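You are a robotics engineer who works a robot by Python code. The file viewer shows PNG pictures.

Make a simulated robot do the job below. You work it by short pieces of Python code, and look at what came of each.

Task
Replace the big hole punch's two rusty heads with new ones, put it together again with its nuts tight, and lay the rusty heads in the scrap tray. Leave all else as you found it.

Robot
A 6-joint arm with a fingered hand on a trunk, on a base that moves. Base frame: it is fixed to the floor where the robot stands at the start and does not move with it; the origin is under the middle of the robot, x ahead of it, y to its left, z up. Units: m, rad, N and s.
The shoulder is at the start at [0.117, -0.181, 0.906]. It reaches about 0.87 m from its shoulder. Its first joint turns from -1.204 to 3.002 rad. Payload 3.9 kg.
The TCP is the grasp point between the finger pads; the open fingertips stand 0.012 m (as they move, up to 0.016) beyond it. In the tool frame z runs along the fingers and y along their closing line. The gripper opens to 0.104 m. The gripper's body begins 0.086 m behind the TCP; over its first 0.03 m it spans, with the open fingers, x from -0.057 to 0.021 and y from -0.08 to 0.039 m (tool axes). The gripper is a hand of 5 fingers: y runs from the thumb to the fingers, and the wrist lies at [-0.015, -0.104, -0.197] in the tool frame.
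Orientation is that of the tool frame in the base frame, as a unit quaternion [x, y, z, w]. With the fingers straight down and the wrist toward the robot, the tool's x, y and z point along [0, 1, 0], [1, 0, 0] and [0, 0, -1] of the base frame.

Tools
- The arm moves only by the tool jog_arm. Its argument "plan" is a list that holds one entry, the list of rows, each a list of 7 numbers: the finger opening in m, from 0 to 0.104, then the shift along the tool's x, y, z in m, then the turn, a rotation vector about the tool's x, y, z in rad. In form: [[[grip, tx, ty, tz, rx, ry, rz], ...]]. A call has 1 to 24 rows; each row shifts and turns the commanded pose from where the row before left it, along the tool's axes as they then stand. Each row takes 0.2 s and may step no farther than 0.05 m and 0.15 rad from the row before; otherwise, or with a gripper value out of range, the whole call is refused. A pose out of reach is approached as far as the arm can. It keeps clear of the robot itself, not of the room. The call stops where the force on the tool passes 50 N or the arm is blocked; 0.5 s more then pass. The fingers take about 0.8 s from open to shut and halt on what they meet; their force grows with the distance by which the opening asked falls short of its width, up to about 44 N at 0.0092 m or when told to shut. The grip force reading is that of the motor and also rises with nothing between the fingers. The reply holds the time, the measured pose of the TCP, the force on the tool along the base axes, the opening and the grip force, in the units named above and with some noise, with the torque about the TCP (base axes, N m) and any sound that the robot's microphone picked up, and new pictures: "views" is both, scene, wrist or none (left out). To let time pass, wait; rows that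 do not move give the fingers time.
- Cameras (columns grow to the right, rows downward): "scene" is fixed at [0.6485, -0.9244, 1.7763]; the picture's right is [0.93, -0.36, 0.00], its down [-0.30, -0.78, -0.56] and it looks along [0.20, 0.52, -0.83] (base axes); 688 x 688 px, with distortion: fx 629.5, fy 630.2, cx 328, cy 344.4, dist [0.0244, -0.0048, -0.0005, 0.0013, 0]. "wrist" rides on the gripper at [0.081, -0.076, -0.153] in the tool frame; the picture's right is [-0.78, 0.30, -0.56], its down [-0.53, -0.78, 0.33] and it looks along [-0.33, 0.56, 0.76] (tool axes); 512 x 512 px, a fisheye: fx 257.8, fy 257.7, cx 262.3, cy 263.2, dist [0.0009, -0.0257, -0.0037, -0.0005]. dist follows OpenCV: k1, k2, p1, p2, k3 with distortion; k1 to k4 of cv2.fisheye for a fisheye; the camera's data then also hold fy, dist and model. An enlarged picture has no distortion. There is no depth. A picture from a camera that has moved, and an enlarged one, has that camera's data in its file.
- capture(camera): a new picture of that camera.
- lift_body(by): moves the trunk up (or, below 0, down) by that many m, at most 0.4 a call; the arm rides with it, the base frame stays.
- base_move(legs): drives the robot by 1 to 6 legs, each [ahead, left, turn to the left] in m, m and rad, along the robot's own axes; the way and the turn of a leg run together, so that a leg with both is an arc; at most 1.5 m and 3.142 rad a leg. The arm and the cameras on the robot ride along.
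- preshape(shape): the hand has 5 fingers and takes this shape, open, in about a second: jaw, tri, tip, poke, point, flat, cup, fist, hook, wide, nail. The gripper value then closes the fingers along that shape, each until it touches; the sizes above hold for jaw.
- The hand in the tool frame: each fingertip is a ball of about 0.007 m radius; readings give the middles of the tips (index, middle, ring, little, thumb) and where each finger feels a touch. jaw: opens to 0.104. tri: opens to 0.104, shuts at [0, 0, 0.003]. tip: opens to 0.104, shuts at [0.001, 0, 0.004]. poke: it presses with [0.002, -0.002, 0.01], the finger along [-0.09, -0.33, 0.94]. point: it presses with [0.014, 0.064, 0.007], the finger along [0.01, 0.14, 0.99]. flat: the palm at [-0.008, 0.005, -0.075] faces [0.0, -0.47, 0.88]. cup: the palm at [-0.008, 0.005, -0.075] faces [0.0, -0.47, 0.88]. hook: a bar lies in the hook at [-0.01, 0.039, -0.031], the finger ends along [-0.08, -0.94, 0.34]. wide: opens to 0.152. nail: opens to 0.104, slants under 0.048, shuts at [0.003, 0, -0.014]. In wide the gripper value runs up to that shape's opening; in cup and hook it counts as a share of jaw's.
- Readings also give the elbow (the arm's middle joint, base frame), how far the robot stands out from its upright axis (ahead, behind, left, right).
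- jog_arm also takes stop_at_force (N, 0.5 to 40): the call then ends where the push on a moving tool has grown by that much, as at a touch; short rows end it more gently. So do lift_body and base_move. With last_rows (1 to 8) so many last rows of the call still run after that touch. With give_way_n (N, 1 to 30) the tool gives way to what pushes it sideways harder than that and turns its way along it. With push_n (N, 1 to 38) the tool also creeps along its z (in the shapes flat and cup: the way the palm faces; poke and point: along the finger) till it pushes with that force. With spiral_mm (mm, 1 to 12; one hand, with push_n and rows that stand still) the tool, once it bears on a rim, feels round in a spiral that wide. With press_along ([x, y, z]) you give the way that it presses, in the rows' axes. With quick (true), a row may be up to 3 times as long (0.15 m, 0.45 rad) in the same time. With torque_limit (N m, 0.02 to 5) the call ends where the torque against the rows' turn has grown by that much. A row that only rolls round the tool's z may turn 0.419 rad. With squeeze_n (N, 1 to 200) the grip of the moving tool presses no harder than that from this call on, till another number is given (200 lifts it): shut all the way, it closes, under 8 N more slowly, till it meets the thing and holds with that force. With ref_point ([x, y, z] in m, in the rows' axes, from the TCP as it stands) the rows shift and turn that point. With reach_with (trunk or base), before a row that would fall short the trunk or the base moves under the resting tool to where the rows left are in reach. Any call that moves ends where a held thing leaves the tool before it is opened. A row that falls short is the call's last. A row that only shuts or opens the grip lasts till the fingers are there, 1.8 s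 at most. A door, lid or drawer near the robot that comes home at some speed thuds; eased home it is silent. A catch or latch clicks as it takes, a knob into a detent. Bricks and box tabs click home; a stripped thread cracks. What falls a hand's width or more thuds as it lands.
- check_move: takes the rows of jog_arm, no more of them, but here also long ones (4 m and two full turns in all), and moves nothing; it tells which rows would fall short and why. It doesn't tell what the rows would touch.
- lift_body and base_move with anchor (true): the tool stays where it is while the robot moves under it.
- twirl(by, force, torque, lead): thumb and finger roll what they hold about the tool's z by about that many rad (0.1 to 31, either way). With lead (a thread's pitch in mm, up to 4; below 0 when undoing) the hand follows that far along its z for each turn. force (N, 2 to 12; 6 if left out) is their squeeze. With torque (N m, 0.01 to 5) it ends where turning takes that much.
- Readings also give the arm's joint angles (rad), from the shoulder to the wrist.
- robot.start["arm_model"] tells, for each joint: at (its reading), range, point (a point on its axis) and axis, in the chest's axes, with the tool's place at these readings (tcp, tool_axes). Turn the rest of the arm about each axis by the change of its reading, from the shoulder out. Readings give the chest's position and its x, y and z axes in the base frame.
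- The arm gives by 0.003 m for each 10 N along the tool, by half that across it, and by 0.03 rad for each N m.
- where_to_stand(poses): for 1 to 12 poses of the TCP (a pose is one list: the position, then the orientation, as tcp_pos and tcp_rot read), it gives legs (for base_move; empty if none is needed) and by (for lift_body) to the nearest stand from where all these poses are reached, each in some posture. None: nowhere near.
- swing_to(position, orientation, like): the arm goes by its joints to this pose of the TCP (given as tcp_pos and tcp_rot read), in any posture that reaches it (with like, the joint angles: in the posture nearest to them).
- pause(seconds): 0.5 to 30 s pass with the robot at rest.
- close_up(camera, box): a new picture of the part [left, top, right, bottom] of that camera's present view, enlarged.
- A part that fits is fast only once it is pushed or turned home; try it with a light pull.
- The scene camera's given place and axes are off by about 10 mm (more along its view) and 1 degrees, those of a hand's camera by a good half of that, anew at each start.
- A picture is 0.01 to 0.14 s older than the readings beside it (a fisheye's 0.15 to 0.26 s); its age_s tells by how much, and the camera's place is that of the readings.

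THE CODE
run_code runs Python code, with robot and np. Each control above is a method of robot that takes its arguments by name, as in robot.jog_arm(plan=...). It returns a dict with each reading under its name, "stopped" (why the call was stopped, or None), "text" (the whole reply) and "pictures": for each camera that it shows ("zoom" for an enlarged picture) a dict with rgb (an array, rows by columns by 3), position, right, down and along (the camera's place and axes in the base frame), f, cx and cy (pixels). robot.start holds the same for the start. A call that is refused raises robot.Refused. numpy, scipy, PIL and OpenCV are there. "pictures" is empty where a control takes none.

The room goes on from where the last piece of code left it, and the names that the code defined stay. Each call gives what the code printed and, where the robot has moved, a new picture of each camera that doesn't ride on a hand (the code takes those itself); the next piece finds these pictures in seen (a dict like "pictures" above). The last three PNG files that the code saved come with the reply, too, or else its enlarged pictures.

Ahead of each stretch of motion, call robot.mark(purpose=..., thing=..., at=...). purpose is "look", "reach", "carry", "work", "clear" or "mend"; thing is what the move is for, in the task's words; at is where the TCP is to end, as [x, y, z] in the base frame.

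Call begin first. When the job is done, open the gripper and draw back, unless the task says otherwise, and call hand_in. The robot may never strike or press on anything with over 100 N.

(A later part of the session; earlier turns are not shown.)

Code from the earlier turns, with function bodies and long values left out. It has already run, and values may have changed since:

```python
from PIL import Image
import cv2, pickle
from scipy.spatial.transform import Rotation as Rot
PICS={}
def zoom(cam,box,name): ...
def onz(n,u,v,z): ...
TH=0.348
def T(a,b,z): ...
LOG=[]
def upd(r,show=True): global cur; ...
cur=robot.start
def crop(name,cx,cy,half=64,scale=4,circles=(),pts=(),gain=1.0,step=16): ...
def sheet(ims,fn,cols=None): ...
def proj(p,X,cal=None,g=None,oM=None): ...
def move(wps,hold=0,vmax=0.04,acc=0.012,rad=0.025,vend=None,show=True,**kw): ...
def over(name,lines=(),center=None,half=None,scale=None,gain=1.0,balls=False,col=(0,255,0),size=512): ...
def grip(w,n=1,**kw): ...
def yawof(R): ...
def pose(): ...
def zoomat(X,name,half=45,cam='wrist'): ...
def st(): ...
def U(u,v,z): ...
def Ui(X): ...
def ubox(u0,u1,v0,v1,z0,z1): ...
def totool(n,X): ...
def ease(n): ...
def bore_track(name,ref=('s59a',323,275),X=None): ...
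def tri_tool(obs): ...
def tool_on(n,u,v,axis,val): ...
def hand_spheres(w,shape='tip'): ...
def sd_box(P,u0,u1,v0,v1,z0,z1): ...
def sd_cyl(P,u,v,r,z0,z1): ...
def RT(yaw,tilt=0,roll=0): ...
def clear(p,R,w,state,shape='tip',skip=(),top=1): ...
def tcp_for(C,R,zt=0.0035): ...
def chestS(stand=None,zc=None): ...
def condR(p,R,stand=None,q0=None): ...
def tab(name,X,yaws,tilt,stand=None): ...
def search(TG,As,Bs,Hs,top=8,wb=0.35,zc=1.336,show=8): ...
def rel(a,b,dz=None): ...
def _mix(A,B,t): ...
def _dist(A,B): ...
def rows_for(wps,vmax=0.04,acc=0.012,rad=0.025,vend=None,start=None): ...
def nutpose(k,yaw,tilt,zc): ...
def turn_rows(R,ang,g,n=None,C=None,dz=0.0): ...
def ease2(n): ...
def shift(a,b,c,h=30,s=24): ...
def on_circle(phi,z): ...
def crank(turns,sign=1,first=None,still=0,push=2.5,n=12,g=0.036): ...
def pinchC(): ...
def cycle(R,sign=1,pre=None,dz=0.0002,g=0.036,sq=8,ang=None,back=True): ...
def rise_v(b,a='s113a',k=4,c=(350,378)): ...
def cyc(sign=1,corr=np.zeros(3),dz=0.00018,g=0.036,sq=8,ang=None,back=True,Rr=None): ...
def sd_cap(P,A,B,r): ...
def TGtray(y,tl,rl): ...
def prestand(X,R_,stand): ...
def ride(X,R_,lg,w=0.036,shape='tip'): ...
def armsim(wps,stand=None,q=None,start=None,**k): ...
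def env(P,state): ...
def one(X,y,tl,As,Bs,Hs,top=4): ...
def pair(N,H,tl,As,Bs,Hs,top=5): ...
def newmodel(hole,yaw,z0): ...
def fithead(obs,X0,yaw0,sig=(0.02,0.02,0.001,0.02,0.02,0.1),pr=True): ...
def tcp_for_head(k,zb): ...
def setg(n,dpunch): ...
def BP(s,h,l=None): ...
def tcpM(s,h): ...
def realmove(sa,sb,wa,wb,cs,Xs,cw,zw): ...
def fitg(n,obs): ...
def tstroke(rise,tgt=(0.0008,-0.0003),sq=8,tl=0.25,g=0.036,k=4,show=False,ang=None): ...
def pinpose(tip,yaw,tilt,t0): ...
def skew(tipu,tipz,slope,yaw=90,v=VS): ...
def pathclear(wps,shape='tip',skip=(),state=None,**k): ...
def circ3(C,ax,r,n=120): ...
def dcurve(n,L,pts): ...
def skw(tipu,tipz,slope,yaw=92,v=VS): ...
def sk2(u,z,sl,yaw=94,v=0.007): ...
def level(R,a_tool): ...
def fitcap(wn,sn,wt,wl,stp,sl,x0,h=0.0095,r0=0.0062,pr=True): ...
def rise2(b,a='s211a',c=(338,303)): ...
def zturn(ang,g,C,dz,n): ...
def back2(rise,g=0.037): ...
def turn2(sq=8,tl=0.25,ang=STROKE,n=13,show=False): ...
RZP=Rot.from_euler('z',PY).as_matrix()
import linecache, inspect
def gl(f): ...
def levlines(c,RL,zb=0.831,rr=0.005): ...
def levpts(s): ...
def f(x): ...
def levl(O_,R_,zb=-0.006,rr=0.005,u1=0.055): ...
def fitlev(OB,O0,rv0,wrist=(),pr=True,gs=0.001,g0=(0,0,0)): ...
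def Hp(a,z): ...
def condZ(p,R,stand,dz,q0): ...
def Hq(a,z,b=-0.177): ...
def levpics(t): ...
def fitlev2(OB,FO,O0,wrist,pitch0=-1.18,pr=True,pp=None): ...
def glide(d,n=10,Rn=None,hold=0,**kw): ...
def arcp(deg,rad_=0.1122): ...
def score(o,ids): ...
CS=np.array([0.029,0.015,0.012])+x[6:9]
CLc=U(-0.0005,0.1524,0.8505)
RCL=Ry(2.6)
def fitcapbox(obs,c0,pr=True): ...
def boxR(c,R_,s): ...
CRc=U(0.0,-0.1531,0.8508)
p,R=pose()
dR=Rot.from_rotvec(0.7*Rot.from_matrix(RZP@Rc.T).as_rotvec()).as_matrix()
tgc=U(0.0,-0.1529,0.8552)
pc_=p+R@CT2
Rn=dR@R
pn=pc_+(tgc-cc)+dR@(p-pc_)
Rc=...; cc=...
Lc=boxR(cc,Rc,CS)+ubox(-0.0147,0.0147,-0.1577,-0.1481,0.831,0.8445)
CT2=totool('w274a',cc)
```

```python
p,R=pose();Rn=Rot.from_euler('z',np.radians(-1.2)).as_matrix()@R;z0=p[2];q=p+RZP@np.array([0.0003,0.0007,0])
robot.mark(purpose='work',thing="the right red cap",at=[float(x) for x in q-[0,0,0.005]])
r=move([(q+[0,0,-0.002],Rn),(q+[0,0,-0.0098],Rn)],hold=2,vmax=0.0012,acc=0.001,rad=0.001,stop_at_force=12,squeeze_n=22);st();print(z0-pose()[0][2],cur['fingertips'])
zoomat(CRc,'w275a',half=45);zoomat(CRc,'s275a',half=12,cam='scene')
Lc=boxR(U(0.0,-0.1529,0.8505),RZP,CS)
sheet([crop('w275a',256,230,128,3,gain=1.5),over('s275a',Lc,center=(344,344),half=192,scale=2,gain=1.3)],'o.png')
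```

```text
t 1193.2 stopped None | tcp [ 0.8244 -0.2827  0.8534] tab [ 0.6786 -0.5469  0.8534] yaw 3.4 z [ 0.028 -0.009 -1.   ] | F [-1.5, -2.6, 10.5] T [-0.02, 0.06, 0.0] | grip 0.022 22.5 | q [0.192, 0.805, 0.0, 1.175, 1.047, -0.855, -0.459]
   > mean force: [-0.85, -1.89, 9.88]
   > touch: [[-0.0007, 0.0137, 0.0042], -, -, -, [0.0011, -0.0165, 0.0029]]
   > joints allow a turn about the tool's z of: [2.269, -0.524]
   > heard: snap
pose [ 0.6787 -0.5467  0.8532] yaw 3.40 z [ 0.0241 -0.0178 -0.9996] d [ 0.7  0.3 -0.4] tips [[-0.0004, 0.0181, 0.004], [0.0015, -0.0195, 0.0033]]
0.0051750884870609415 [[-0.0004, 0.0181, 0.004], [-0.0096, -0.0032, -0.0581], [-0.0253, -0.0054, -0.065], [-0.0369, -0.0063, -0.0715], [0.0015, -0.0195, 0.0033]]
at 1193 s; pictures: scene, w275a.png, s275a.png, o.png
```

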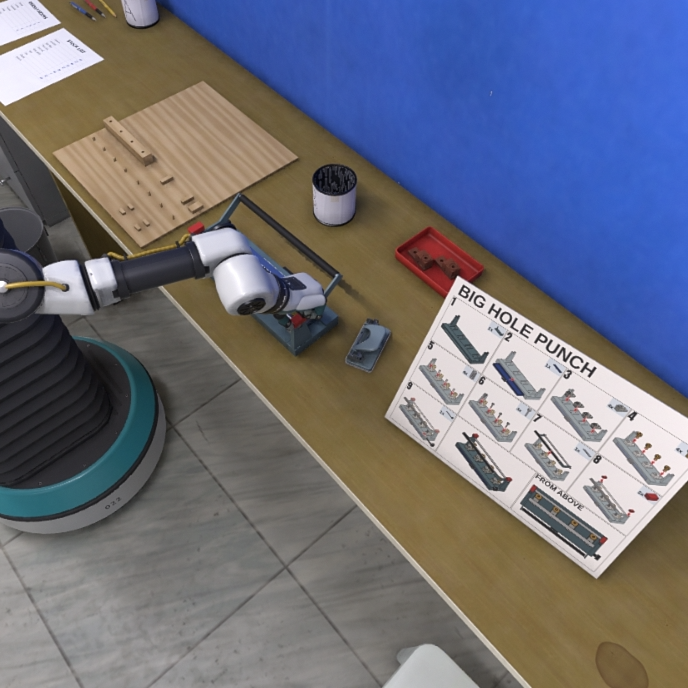

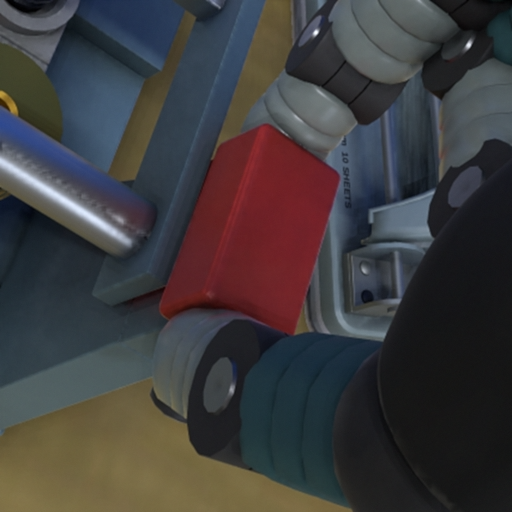

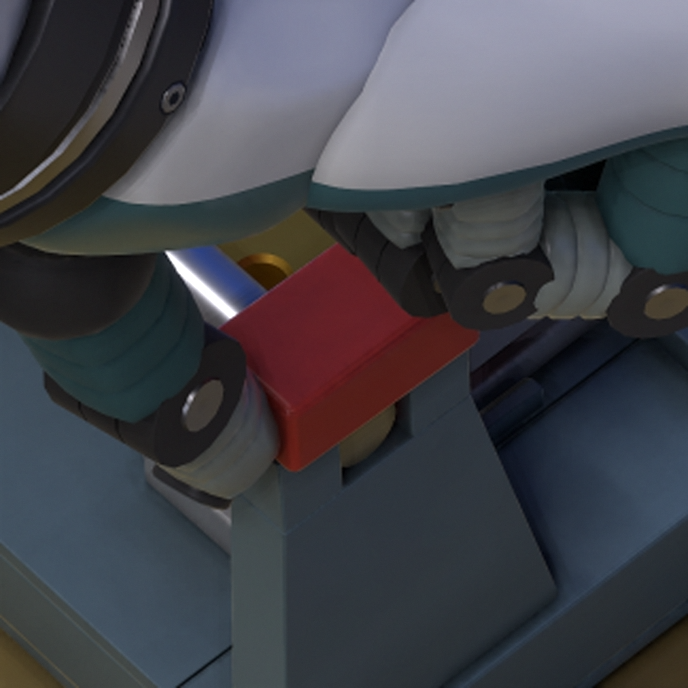

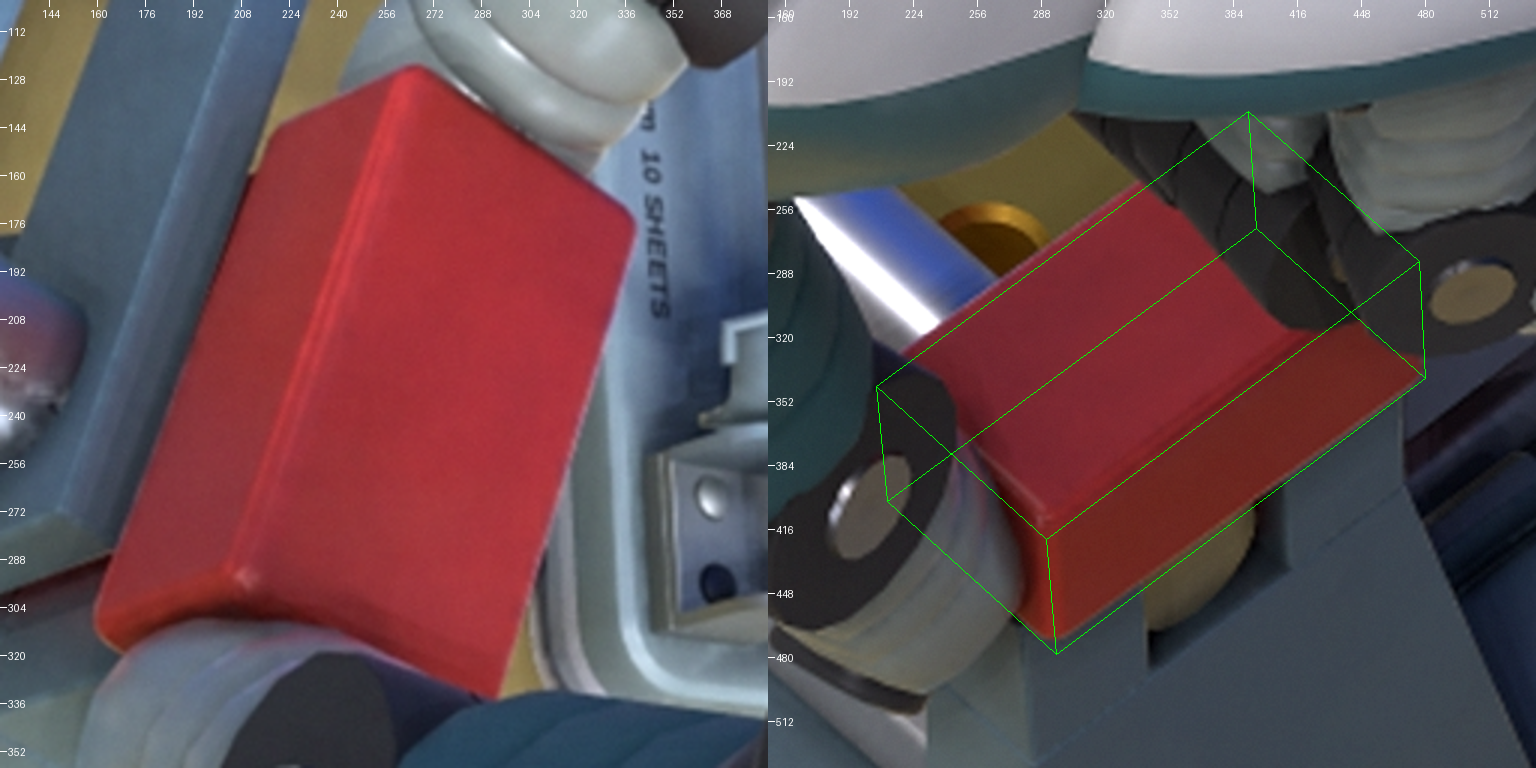

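```python
p,R=pose()
r=move([(p+[0,0,0.0052],R)],hold=2,vmax=0.002,acc=0.002);print(cur['mean force'])
p,R=pose();fz=cur['mean force'][2]
r=move([(p+[0,0,0.004],R)],hold=3,vmax=0.0008,acc=0.0008,stop_at_force=float(np.clip(fz+3.8,2.6,7)));st();print(cur['fingertips'])
zoomat(CRc,'s276a',half=12,cam='scene');print(shift('s275a','s276a',(380,405),h=25,s=15))
```

```text
t 1194.3 stopped None | tcp [ 0.8241 -0.2818  0.8547] tab [ 0.6786 -0.5459  0.8547] yaw 3.3 z [ 0.026 -0.008 -1.   ] | F [0.5, -1.8, 3.1] T [-0.01, 0.02, 0.01] | grip 0.0217 21.7 | q [0.182, 0.81, 0.0, 1.189, 1.047, -0.857, -0.443]
   > mean force: [0.65, -1.73, 2.55]
   > touch: [[0.0002, 0.0147, 0.0044], -, -, -, [0.0015, -0.016, 0.0027]]
   > joints allow a turn about the tool's z of: [2.269, -0.524]
[0.65, -1.73, 2.55]
t 1196.4 stopped stopped in row 8: the force on the tool changed by as much as was asked; the commanded pose now lies on the row's line, as far along as the tool got | tcp [ 0.8238 -0.2816  0.8551] tab [ 0.6784 -0.5457  0.8551] yaw 3.2 z [ 0.023 -0.005 -1.   ] | F [2.1, -0.7, -2.6] T [0.01, -0.02, 0.0] | grip 0.0216 22.3 | q [0.176, 0.813, 0.0, 1.197, 1.047, -0.857, -0.433]
   > mean force: [3.67, -1.57, -5.56]
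   > touch: [[0.0004, 0.0151, 0.0042], -, -, -, [-0.0002, -0.0149, 0.003]]
   > joints allow a turn about the tool's z of: [2.269, -0.524]
   > stopped in row 8: the force on the tool changed by as much as was asked; the commanded pose now lies on the row's line, as far along as the tool got
pose [ 0.6786 -0.5456  0.8547] yaw 3.14 z [ 0.0195 -0.011  -0.9997] d [ 0.4  0.1 -1.1] tips [[-0.0004, 0.0181, 0.004], [0.0006, -0.0205, 0.0027]]
[[-0.0004, 0.0181, 0.004], [-0.0096, -0.0032, -0.0581], [-0.0253, -0.0054, -0.065], [-0.0369, -0.0063, -0.0715], [0.0006, -0.0205, 0.0027]]
(array([-0.0737, -0.0519]), 0.9943903684616089)
at 1196 s; pictures: scene, s276a.png
```

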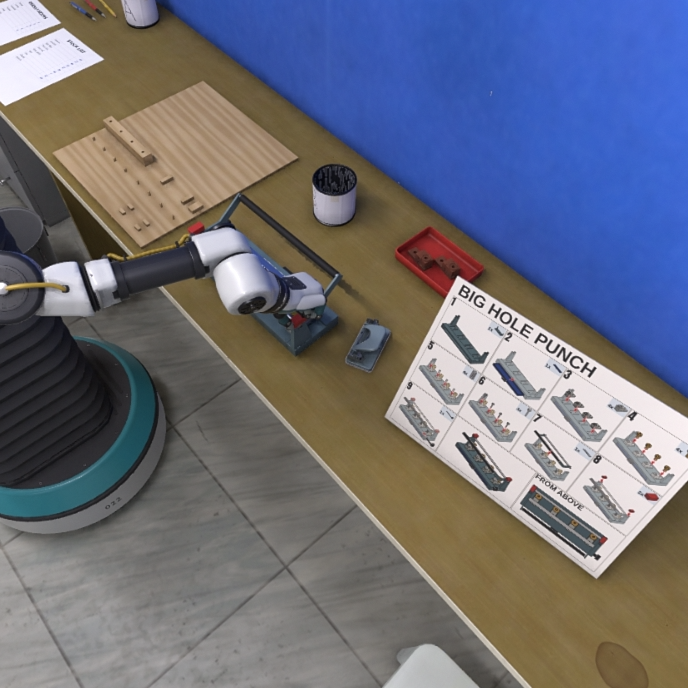

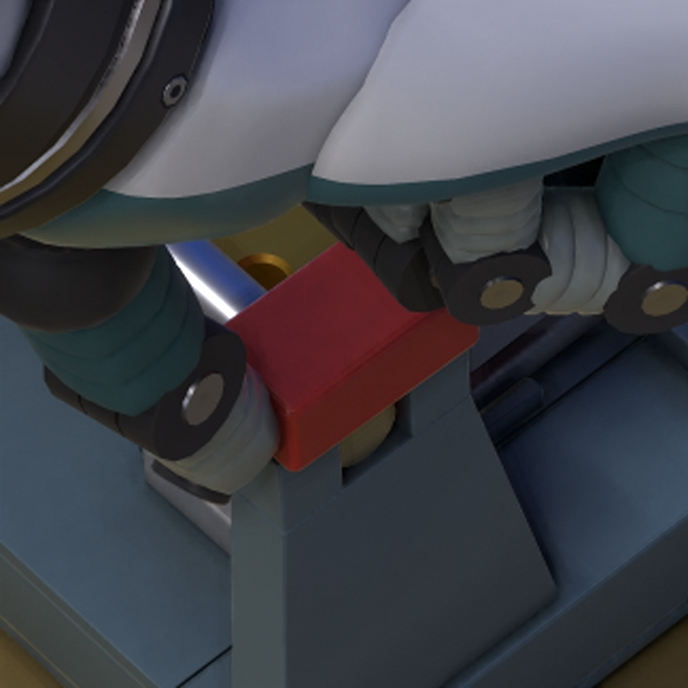

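```python
for i,e in enumerate(LOG):
    p_=Ui(np.array(e['tcp_pos']))
    if abs(p_[0]-0.014)<0.012 and 0.805<p_[2]<0.83 and e.get('grip_force',0)>3 and (abs(p_[1]-0.04)<0.012 or abs(p_[1]+0.12)<0.012):
        R_=Rot.from_quat(e['tcp_rot']).as_matrix()
        if abs(e['ft_torque'][2])>0.08 or e['stopped']: print(i,e['clock'],'nut',2 if p_[1]>0 else 4,'yaw %.0f'%np.degrees(yawof(R_)-TH),'Tz',e['ft_torque'][2],'grip',e['grip_force'],str(e['stopped'])[:110],e.get('heard',''))
```

```text
228 832.6 nut 4 yaw -21 Tz 0.16 grip 16.1 stopped in row 8: the torque grew by the amount asked; the commanded pose is now the measured one 
229 836.0 nut 4 yaw -32 Tz 0.33 grip 20.9 stopped in row 7: the torque grew by the amount asked; the commanded pose is now the measured one 
309 1034.4 nut 2 yaw -80 Tz 0.18 grip 16.1 stopped in row 8: the torque grew by the amount asked; the commanded pose is now the measured one 
316 1049.6 nut 2 yaw -97 Tz 0.22 grip 22.9 None
at 1196 s; pictures: none, as the robot has not moved
```

```python
for i,e in enumerate(LOG):
    p_=Ui(np.array(e['tcp_pos']))
    if abs(p_[0]-0.014)<0.016 and 0.80<p_[2]<0.83 and (abs(p_[1]-0.04)<0.016 or abs(p_[1]+0.12)<0.016) and (i<85 or 222<=i<=231 or 304<=i<=318):
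        R_=Rot.from_quat(e['tcp_rot']).as_matrix()
        extra=[l for l in e['text'].split('\n') if not l.startswith(('clock','tcp_','force','mean','ft_','grip_','shape','fingertips','touch','joint','elbow','trunk','robot','stands','chest'))]
        print(i,e['clock'],'nut',2 if p_[1]>0 else 4,'yaw %.0f'%np.degrees(yawof(R_)-TH),'z %.4f'%p_[2],'F',e['force'],'Tz',e['ft_torque'][2],'grip',e['grip_width'],e['grip_force'],[x[:120] for x in extra])
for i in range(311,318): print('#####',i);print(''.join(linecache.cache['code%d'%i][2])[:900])
sheet([crop('w223a',270,256,150,2,gain=2.5),crop('w224a',270,256,150,2,gain=2.5)],'o.png')
```

```text
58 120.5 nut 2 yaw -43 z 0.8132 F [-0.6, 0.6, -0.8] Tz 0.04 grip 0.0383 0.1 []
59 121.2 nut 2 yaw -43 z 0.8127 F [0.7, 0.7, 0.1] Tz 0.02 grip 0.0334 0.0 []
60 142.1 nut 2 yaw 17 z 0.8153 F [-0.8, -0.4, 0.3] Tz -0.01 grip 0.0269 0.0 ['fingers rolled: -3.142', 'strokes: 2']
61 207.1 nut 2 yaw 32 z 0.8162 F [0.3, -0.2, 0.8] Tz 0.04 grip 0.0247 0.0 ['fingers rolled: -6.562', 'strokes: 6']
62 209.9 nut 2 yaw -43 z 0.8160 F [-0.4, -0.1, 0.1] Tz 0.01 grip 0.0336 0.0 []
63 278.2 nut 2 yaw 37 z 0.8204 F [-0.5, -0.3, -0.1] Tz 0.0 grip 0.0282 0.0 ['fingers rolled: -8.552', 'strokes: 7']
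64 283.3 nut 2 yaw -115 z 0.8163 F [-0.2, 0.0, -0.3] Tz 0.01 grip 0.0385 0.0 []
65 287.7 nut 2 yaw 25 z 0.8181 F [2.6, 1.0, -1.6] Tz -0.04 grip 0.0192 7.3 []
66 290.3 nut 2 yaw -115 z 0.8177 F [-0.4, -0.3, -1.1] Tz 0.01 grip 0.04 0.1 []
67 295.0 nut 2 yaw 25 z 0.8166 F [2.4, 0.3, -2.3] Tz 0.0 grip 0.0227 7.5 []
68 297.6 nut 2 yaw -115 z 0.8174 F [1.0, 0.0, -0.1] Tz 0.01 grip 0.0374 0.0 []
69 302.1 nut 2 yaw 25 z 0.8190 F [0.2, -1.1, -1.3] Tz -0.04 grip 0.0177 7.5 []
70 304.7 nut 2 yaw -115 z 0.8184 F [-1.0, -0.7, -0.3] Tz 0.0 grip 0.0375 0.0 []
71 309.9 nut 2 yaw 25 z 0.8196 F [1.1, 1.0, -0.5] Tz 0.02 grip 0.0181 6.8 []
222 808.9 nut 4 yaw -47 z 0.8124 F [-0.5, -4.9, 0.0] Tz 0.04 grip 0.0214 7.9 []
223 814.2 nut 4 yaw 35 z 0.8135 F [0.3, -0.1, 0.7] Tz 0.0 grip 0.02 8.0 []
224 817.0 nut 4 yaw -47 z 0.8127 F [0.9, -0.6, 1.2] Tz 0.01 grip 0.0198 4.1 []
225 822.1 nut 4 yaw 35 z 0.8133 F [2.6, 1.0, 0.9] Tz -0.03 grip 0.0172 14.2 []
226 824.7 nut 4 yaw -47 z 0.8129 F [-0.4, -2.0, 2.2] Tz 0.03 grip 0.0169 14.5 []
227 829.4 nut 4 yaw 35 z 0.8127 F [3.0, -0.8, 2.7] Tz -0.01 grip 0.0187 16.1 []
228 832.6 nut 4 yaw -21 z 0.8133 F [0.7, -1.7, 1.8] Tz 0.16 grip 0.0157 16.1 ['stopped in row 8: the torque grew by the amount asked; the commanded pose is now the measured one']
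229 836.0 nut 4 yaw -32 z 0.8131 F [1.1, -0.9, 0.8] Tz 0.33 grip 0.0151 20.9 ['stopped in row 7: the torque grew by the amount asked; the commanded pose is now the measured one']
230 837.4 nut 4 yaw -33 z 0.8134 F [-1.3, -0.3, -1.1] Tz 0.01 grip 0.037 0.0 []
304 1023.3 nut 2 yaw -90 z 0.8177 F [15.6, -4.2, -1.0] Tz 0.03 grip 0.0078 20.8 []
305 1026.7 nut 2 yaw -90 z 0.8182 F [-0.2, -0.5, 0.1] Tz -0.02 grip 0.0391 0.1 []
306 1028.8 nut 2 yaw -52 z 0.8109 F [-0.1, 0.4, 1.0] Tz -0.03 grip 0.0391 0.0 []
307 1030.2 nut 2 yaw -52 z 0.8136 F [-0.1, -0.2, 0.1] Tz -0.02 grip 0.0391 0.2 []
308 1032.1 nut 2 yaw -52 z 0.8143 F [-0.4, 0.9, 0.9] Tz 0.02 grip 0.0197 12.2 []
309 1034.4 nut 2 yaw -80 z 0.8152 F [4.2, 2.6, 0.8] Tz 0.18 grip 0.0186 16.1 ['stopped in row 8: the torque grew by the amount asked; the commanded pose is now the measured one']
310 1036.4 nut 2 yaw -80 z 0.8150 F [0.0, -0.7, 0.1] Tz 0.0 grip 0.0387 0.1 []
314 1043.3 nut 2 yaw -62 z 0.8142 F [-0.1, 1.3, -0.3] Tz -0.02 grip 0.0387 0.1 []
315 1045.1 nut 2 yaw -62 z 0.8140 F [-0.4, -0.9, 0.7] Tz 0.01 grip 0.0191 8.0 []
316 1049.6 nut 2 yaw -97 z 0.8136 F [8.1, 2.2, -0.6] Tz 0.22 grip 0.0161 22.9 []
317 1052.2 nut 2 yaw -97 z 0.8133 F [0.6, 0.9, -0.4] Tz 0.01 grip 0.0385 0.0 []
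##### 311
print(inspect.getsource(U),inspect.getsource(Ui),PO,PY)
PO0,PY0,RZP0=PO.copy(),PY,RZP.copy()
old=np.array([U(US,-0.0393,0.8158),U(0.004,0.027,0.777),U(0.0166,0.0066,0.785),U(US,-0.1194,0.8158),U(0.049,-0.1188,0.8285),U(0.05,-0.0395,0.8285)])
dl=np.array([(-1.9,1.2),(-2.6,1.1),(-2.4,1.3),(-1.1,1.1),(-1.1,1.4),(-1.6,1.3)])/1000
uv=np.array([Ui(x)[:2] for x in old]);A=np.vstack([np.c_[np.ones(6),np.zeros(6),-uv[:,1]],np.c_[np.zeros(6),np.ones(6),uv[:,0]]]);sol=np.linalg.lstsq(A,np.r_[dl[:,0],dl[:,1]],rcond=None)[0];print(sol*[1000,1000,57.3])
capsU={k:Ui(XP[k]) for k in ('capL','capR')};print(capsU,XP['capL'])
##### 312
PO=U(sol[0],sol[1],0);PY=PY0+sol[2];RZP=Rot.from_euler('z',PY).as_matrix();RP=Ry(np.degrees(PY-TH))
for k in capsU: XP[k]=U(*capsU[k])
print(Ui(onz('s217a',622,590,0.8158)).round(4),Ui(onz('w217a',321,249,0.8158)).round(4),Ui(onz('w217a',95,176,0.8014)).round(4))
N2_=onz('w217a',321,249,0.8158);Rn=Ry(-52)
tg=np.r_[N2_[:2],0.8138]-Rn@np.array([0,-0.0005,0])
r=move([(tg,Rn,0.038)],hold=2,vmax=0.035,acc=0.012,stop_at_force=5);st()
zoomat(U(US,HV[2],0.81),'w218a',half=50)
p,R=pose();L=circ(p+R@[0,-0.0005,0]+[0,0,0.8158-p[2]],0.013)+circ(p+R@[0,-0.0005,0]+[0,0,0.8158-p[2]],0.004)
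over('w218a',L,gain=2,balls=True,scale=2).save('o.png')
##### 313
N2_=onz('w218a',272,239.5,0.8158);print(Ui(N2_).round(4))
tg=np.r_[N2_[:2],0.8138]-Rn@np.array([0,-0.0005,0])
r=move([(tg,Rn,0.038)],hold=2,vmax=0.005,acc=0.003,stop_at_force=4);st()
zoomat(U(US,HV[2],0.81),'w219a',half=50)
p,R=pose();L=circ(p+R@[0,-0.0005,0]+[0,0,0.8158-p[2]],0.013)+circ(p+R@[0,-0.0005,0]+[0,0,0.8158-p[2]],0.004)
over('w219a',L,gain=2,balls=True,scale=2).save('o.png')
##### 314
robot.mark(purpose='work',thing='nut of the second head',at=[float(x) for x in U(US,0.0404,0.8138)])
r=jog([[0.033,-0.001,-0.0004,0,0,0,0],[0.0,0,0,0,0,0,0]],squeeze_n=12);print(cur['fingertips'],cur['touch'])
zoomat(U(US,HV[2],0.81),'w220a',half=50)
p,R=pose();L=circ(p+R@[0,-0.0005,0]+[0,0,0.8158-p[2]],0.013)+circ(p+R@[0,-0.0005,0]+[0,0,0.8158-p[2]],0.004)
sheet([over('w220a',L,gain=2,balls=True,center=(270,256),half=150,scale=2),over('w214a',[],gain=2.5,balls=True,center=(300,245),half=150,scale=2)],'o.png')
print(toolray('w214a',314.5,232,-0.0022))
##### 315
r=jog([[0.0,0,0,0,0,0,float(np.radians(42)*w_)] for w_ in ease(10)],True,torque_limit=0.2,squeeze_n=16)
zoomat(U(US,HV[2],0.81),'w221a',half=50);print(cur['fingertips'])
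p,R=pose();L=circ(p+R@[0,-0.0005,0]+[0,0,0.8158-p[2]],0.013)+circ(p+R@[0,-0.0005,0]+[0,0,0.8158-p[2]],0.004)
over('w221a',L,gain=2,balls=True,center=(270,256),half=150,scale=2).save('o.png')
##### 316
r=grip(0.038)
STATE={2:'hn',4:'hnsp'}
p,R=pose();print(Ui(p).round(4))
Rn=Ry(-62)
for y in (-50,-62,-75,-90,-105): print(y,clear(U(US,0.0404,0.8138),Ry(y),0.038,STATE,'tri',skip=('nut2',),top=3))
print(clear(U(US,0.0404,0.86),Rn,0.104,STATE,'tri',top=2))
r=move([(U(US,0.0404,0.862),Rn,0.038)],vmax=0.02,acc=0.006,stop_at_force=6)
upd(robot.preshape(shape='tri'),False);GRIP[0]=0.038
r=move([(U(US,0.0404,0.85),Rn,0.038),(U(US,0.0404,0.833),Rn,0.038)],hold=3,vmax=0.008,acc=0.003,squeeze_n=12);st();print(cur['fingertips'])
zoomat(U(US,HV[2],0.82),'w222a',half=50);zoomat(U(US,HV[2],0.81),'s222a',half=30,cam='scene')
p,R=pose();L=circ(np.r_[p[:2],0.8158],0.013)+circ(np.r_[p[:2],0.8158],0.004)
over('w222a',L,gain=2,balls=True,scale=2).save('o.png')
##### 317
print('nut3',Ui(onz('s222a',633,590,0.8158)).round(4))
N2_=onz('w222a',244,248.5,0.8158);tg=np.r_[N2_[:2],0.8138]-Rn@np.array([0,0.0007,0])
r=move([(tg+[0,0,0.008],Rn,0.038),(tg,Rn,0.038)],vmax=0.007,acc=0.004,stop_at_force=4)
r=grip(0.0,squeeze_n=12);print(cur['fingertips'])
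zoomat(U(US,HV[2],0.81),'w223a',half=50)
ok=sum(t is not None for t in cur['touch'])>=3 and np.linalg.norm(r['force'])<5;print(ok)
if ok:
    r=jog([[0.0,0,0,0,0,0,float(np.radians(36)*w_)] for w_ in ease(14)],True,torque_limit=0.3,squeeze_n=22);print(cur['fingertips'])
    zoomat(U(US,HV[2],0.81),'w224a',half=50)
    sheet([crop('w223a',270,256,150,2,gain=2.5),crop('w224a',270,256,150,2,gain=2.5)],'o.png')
at 1196 s; pictures: o.png
```

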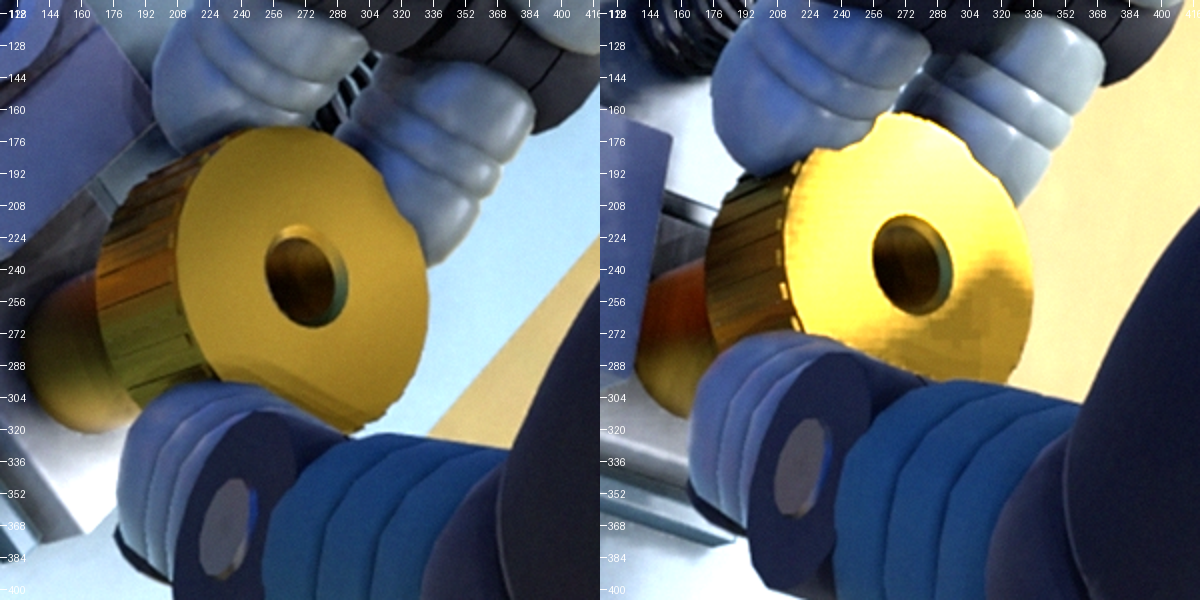

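```python
p,R=pose();Xe=U(-0.03,-0.153,0.925)
robot.mark(purpose='clear',thing="the right red cap",at=[float(x) for x in Xe+T(-0.2,0,0)])
r=grip(0.046,squeeze_n=10);p,R=pose()
w=[(p+[0,0,0.04],R,0.046),(Xe,RCL,0.09)];armsim(w)
r=move(w,vmax=0.03,acc=0.008);st()
r=upd(robot.base_move(legs=[[-0.2,0,0]]));st()
zoomat(U(0.04,0.0,0.82),'s277a',half=90,cam='scene');zoom('scene',[385,215,495,325],'s277b');zoomat(U(0.03,-0.1,0.82),'s277c',half=40,cam='scene')
```

```text
t 1198.0 stopped None | tcp [ 0.8232 -0.2818  0.8554] tab [ 0.6778 -0.5456  0.8554] yaw 3.2 z [ 0.023 -0.005 -1.   ] | F [0.3, 0.6, 0.0] T [0.0, 0.02, 0.06] | grip 0.0458 0.0 | q [0.178, 0.813, 0.0, 1.196, 1.047, -0.859, -0.436]
   > mean force: [0.63, 0.07, -0.82]
   > joints allow a turn about the tool's z of: [2.269, -0.524]
rows 5 sheet 0.286 sv 0.052 body 0.90 dq 0.11 lowest joint 1.016 [-0.06  1.08  0.    1.48  1.19 -0.83 -0.18]
t 1199.8 stopped None | tcp [ 0.7959 -0.2937  0.9263] tab [ 0.648  -0.5475  0.9263] yaw 2.6 z [ 0.004 -0.001 -1.   ] | F [0.1, 0.5, 0.3] T [-0.01, -0.01, 0.01] | grip 0.0937 0.0 | q [-0.089, 1.098, 0.0, 1.501, 1.19, -0.803, -0.15]
   > joints allow a turn about the tool's z of: [2.793, -0.873]
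pose [ 0.6484 -0.5474  0.926 ] yaw 2.48 z [ 0.0035 -0.0014 -1.    ] d [ 0.3  0.7 -1. ] tips [[-0.0006, 0.0513, 0.0034], [0.0004, -0.0523, 0.0035]]
t 1201.9 stopped None | tcp [ 0.6059 -0.3654  0.9254] tab [ 0.445  -0.5501  0.9254] yaw 2.3 z [ 0.004 -0.001 -1.   ] | F [0.4, -0.4, 0.1] T [-0.02, 0.0, 0.01] | grip 0.0937 0.0 | q [-0.086, 1.096, 0.0, 1.497, 1.192, -0.81, -0.152]
pose [ 0.4448 -0.5494  0.9257] yaw 2.31 z [ 0.001  0.    -1.   ] d [1.  1.  1.3] tips [[-0.0006, 0.0513, 0.0034], [0.0004, -0.0523, 0.0035]]
at 1202 s; pictures: scene, s277a.png, s277b.png, s277c.png
```

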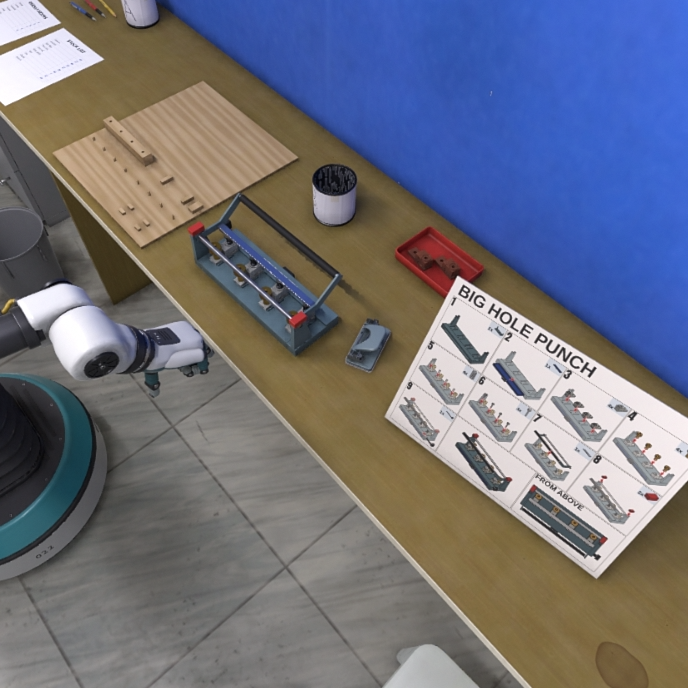

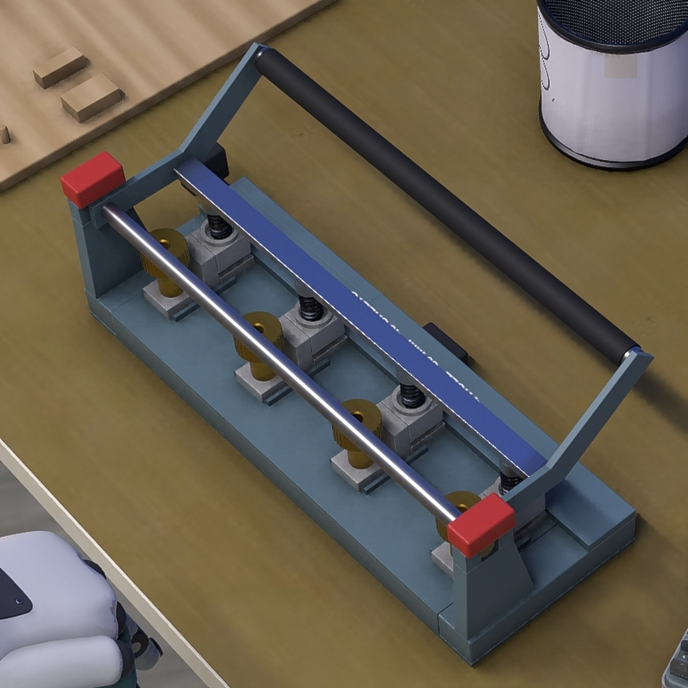

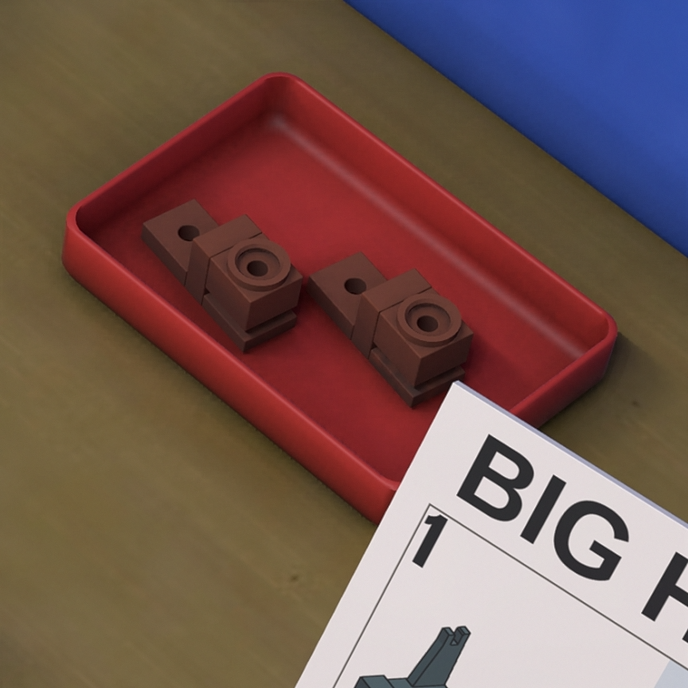

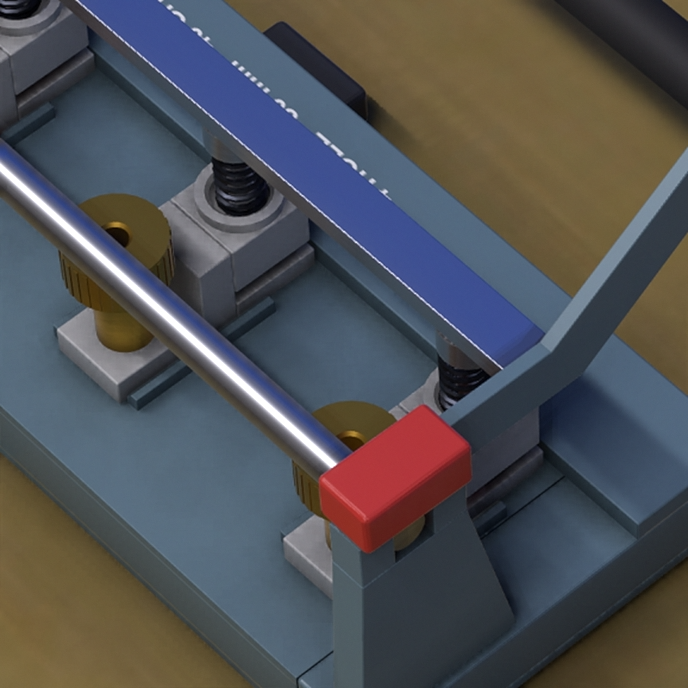

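```python
a0=robot.start['pictures']['scene']['rgb'];a1=robot.capture(camera='scene')['pictures']['scene']['rgb']
box=(30,60,530,420)
A0=Image.fromarray(a0).crop(box).resize((760,547),Image.LANCZOS);A1=Image.fromarray(a1).crop(box).resize((760,547),Image.LANCZOS)
d=np.abs(cv2.GaussianBlur(a0.astype(float),(0,0),1)-cv2.GaussianBlur(a1.astype(float),(0,0),1)).max(2)
D=Image.fromarray(np.clip(d*4,0,255).astype(np.uint8)).convert('RGB')
sheet([A0,A1,Image.fromarray(PICS['s0a']['rgb']),D],'o.png',cols=2)
```

```text
at 1202 s; pictures: o.png
```

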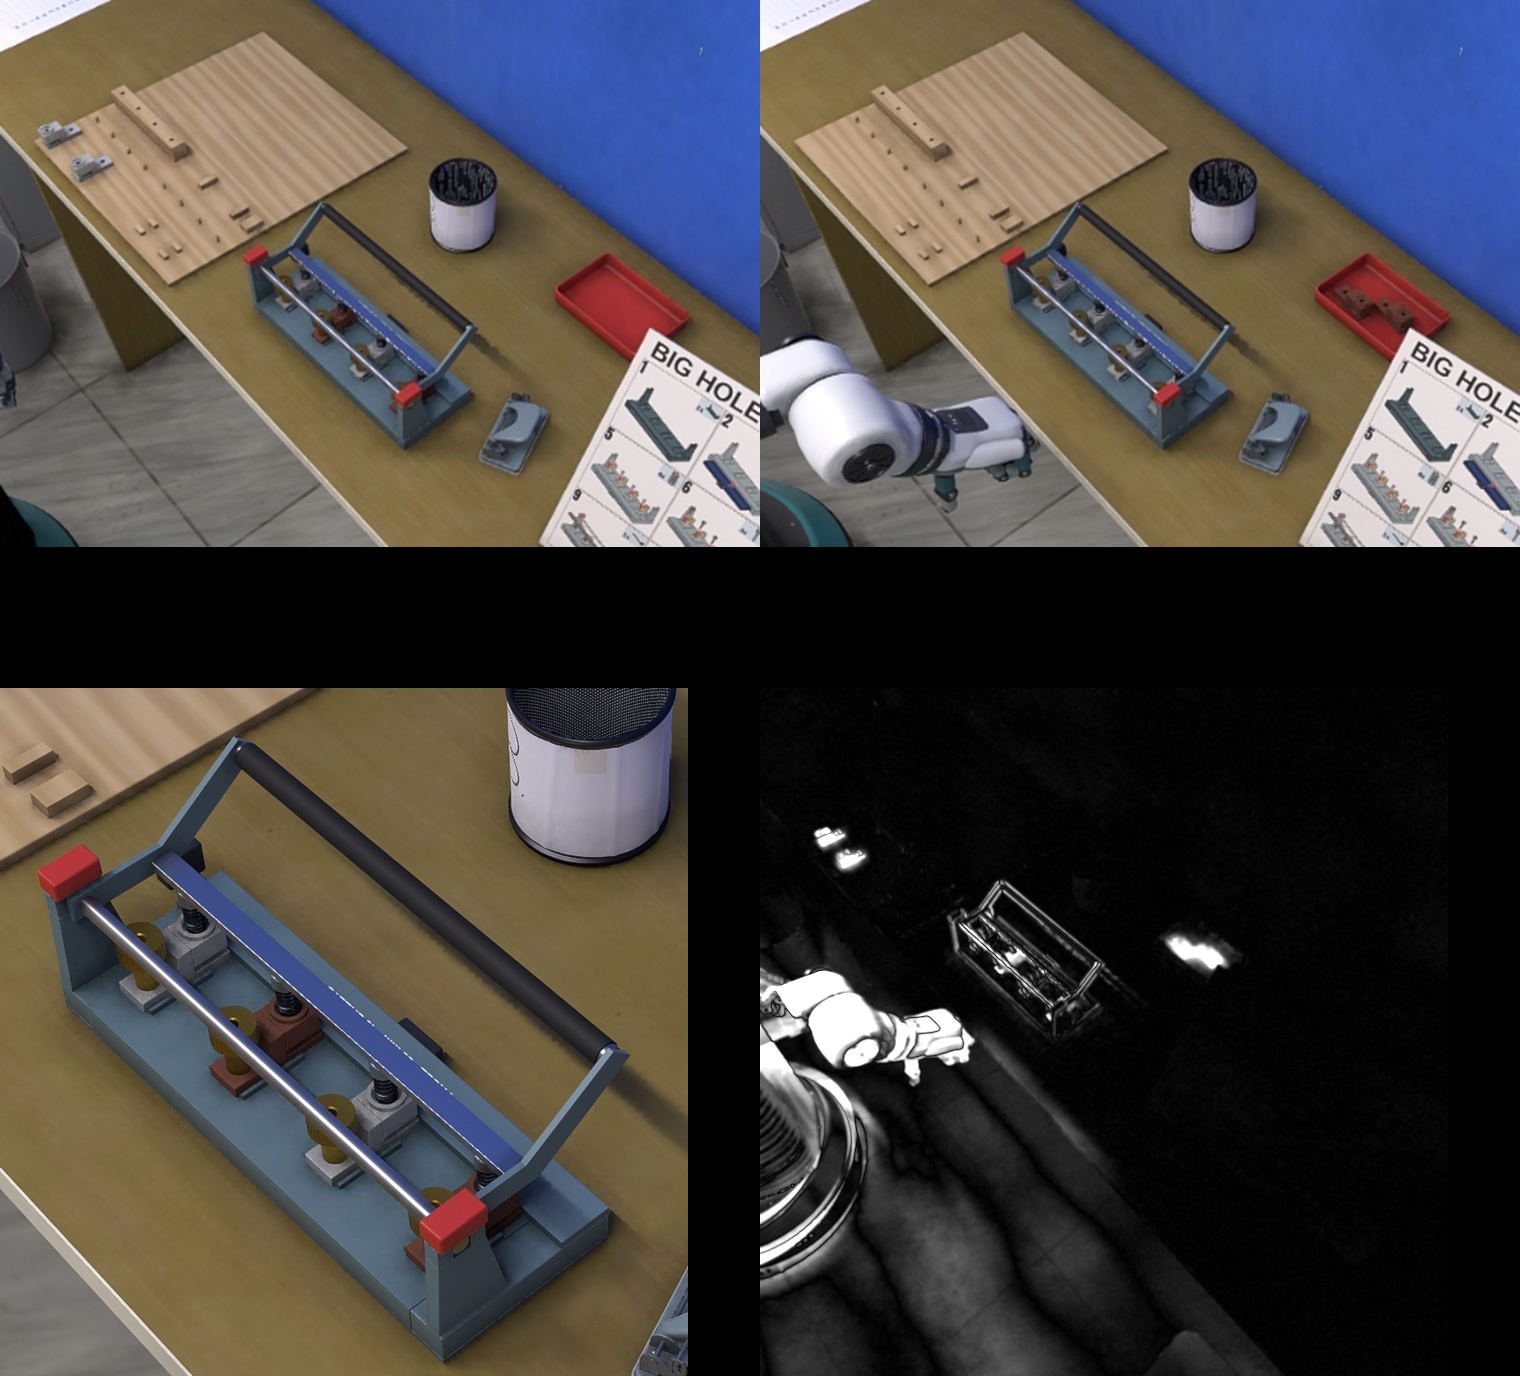

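Request:
hand_in()

```text
Handed in.
```

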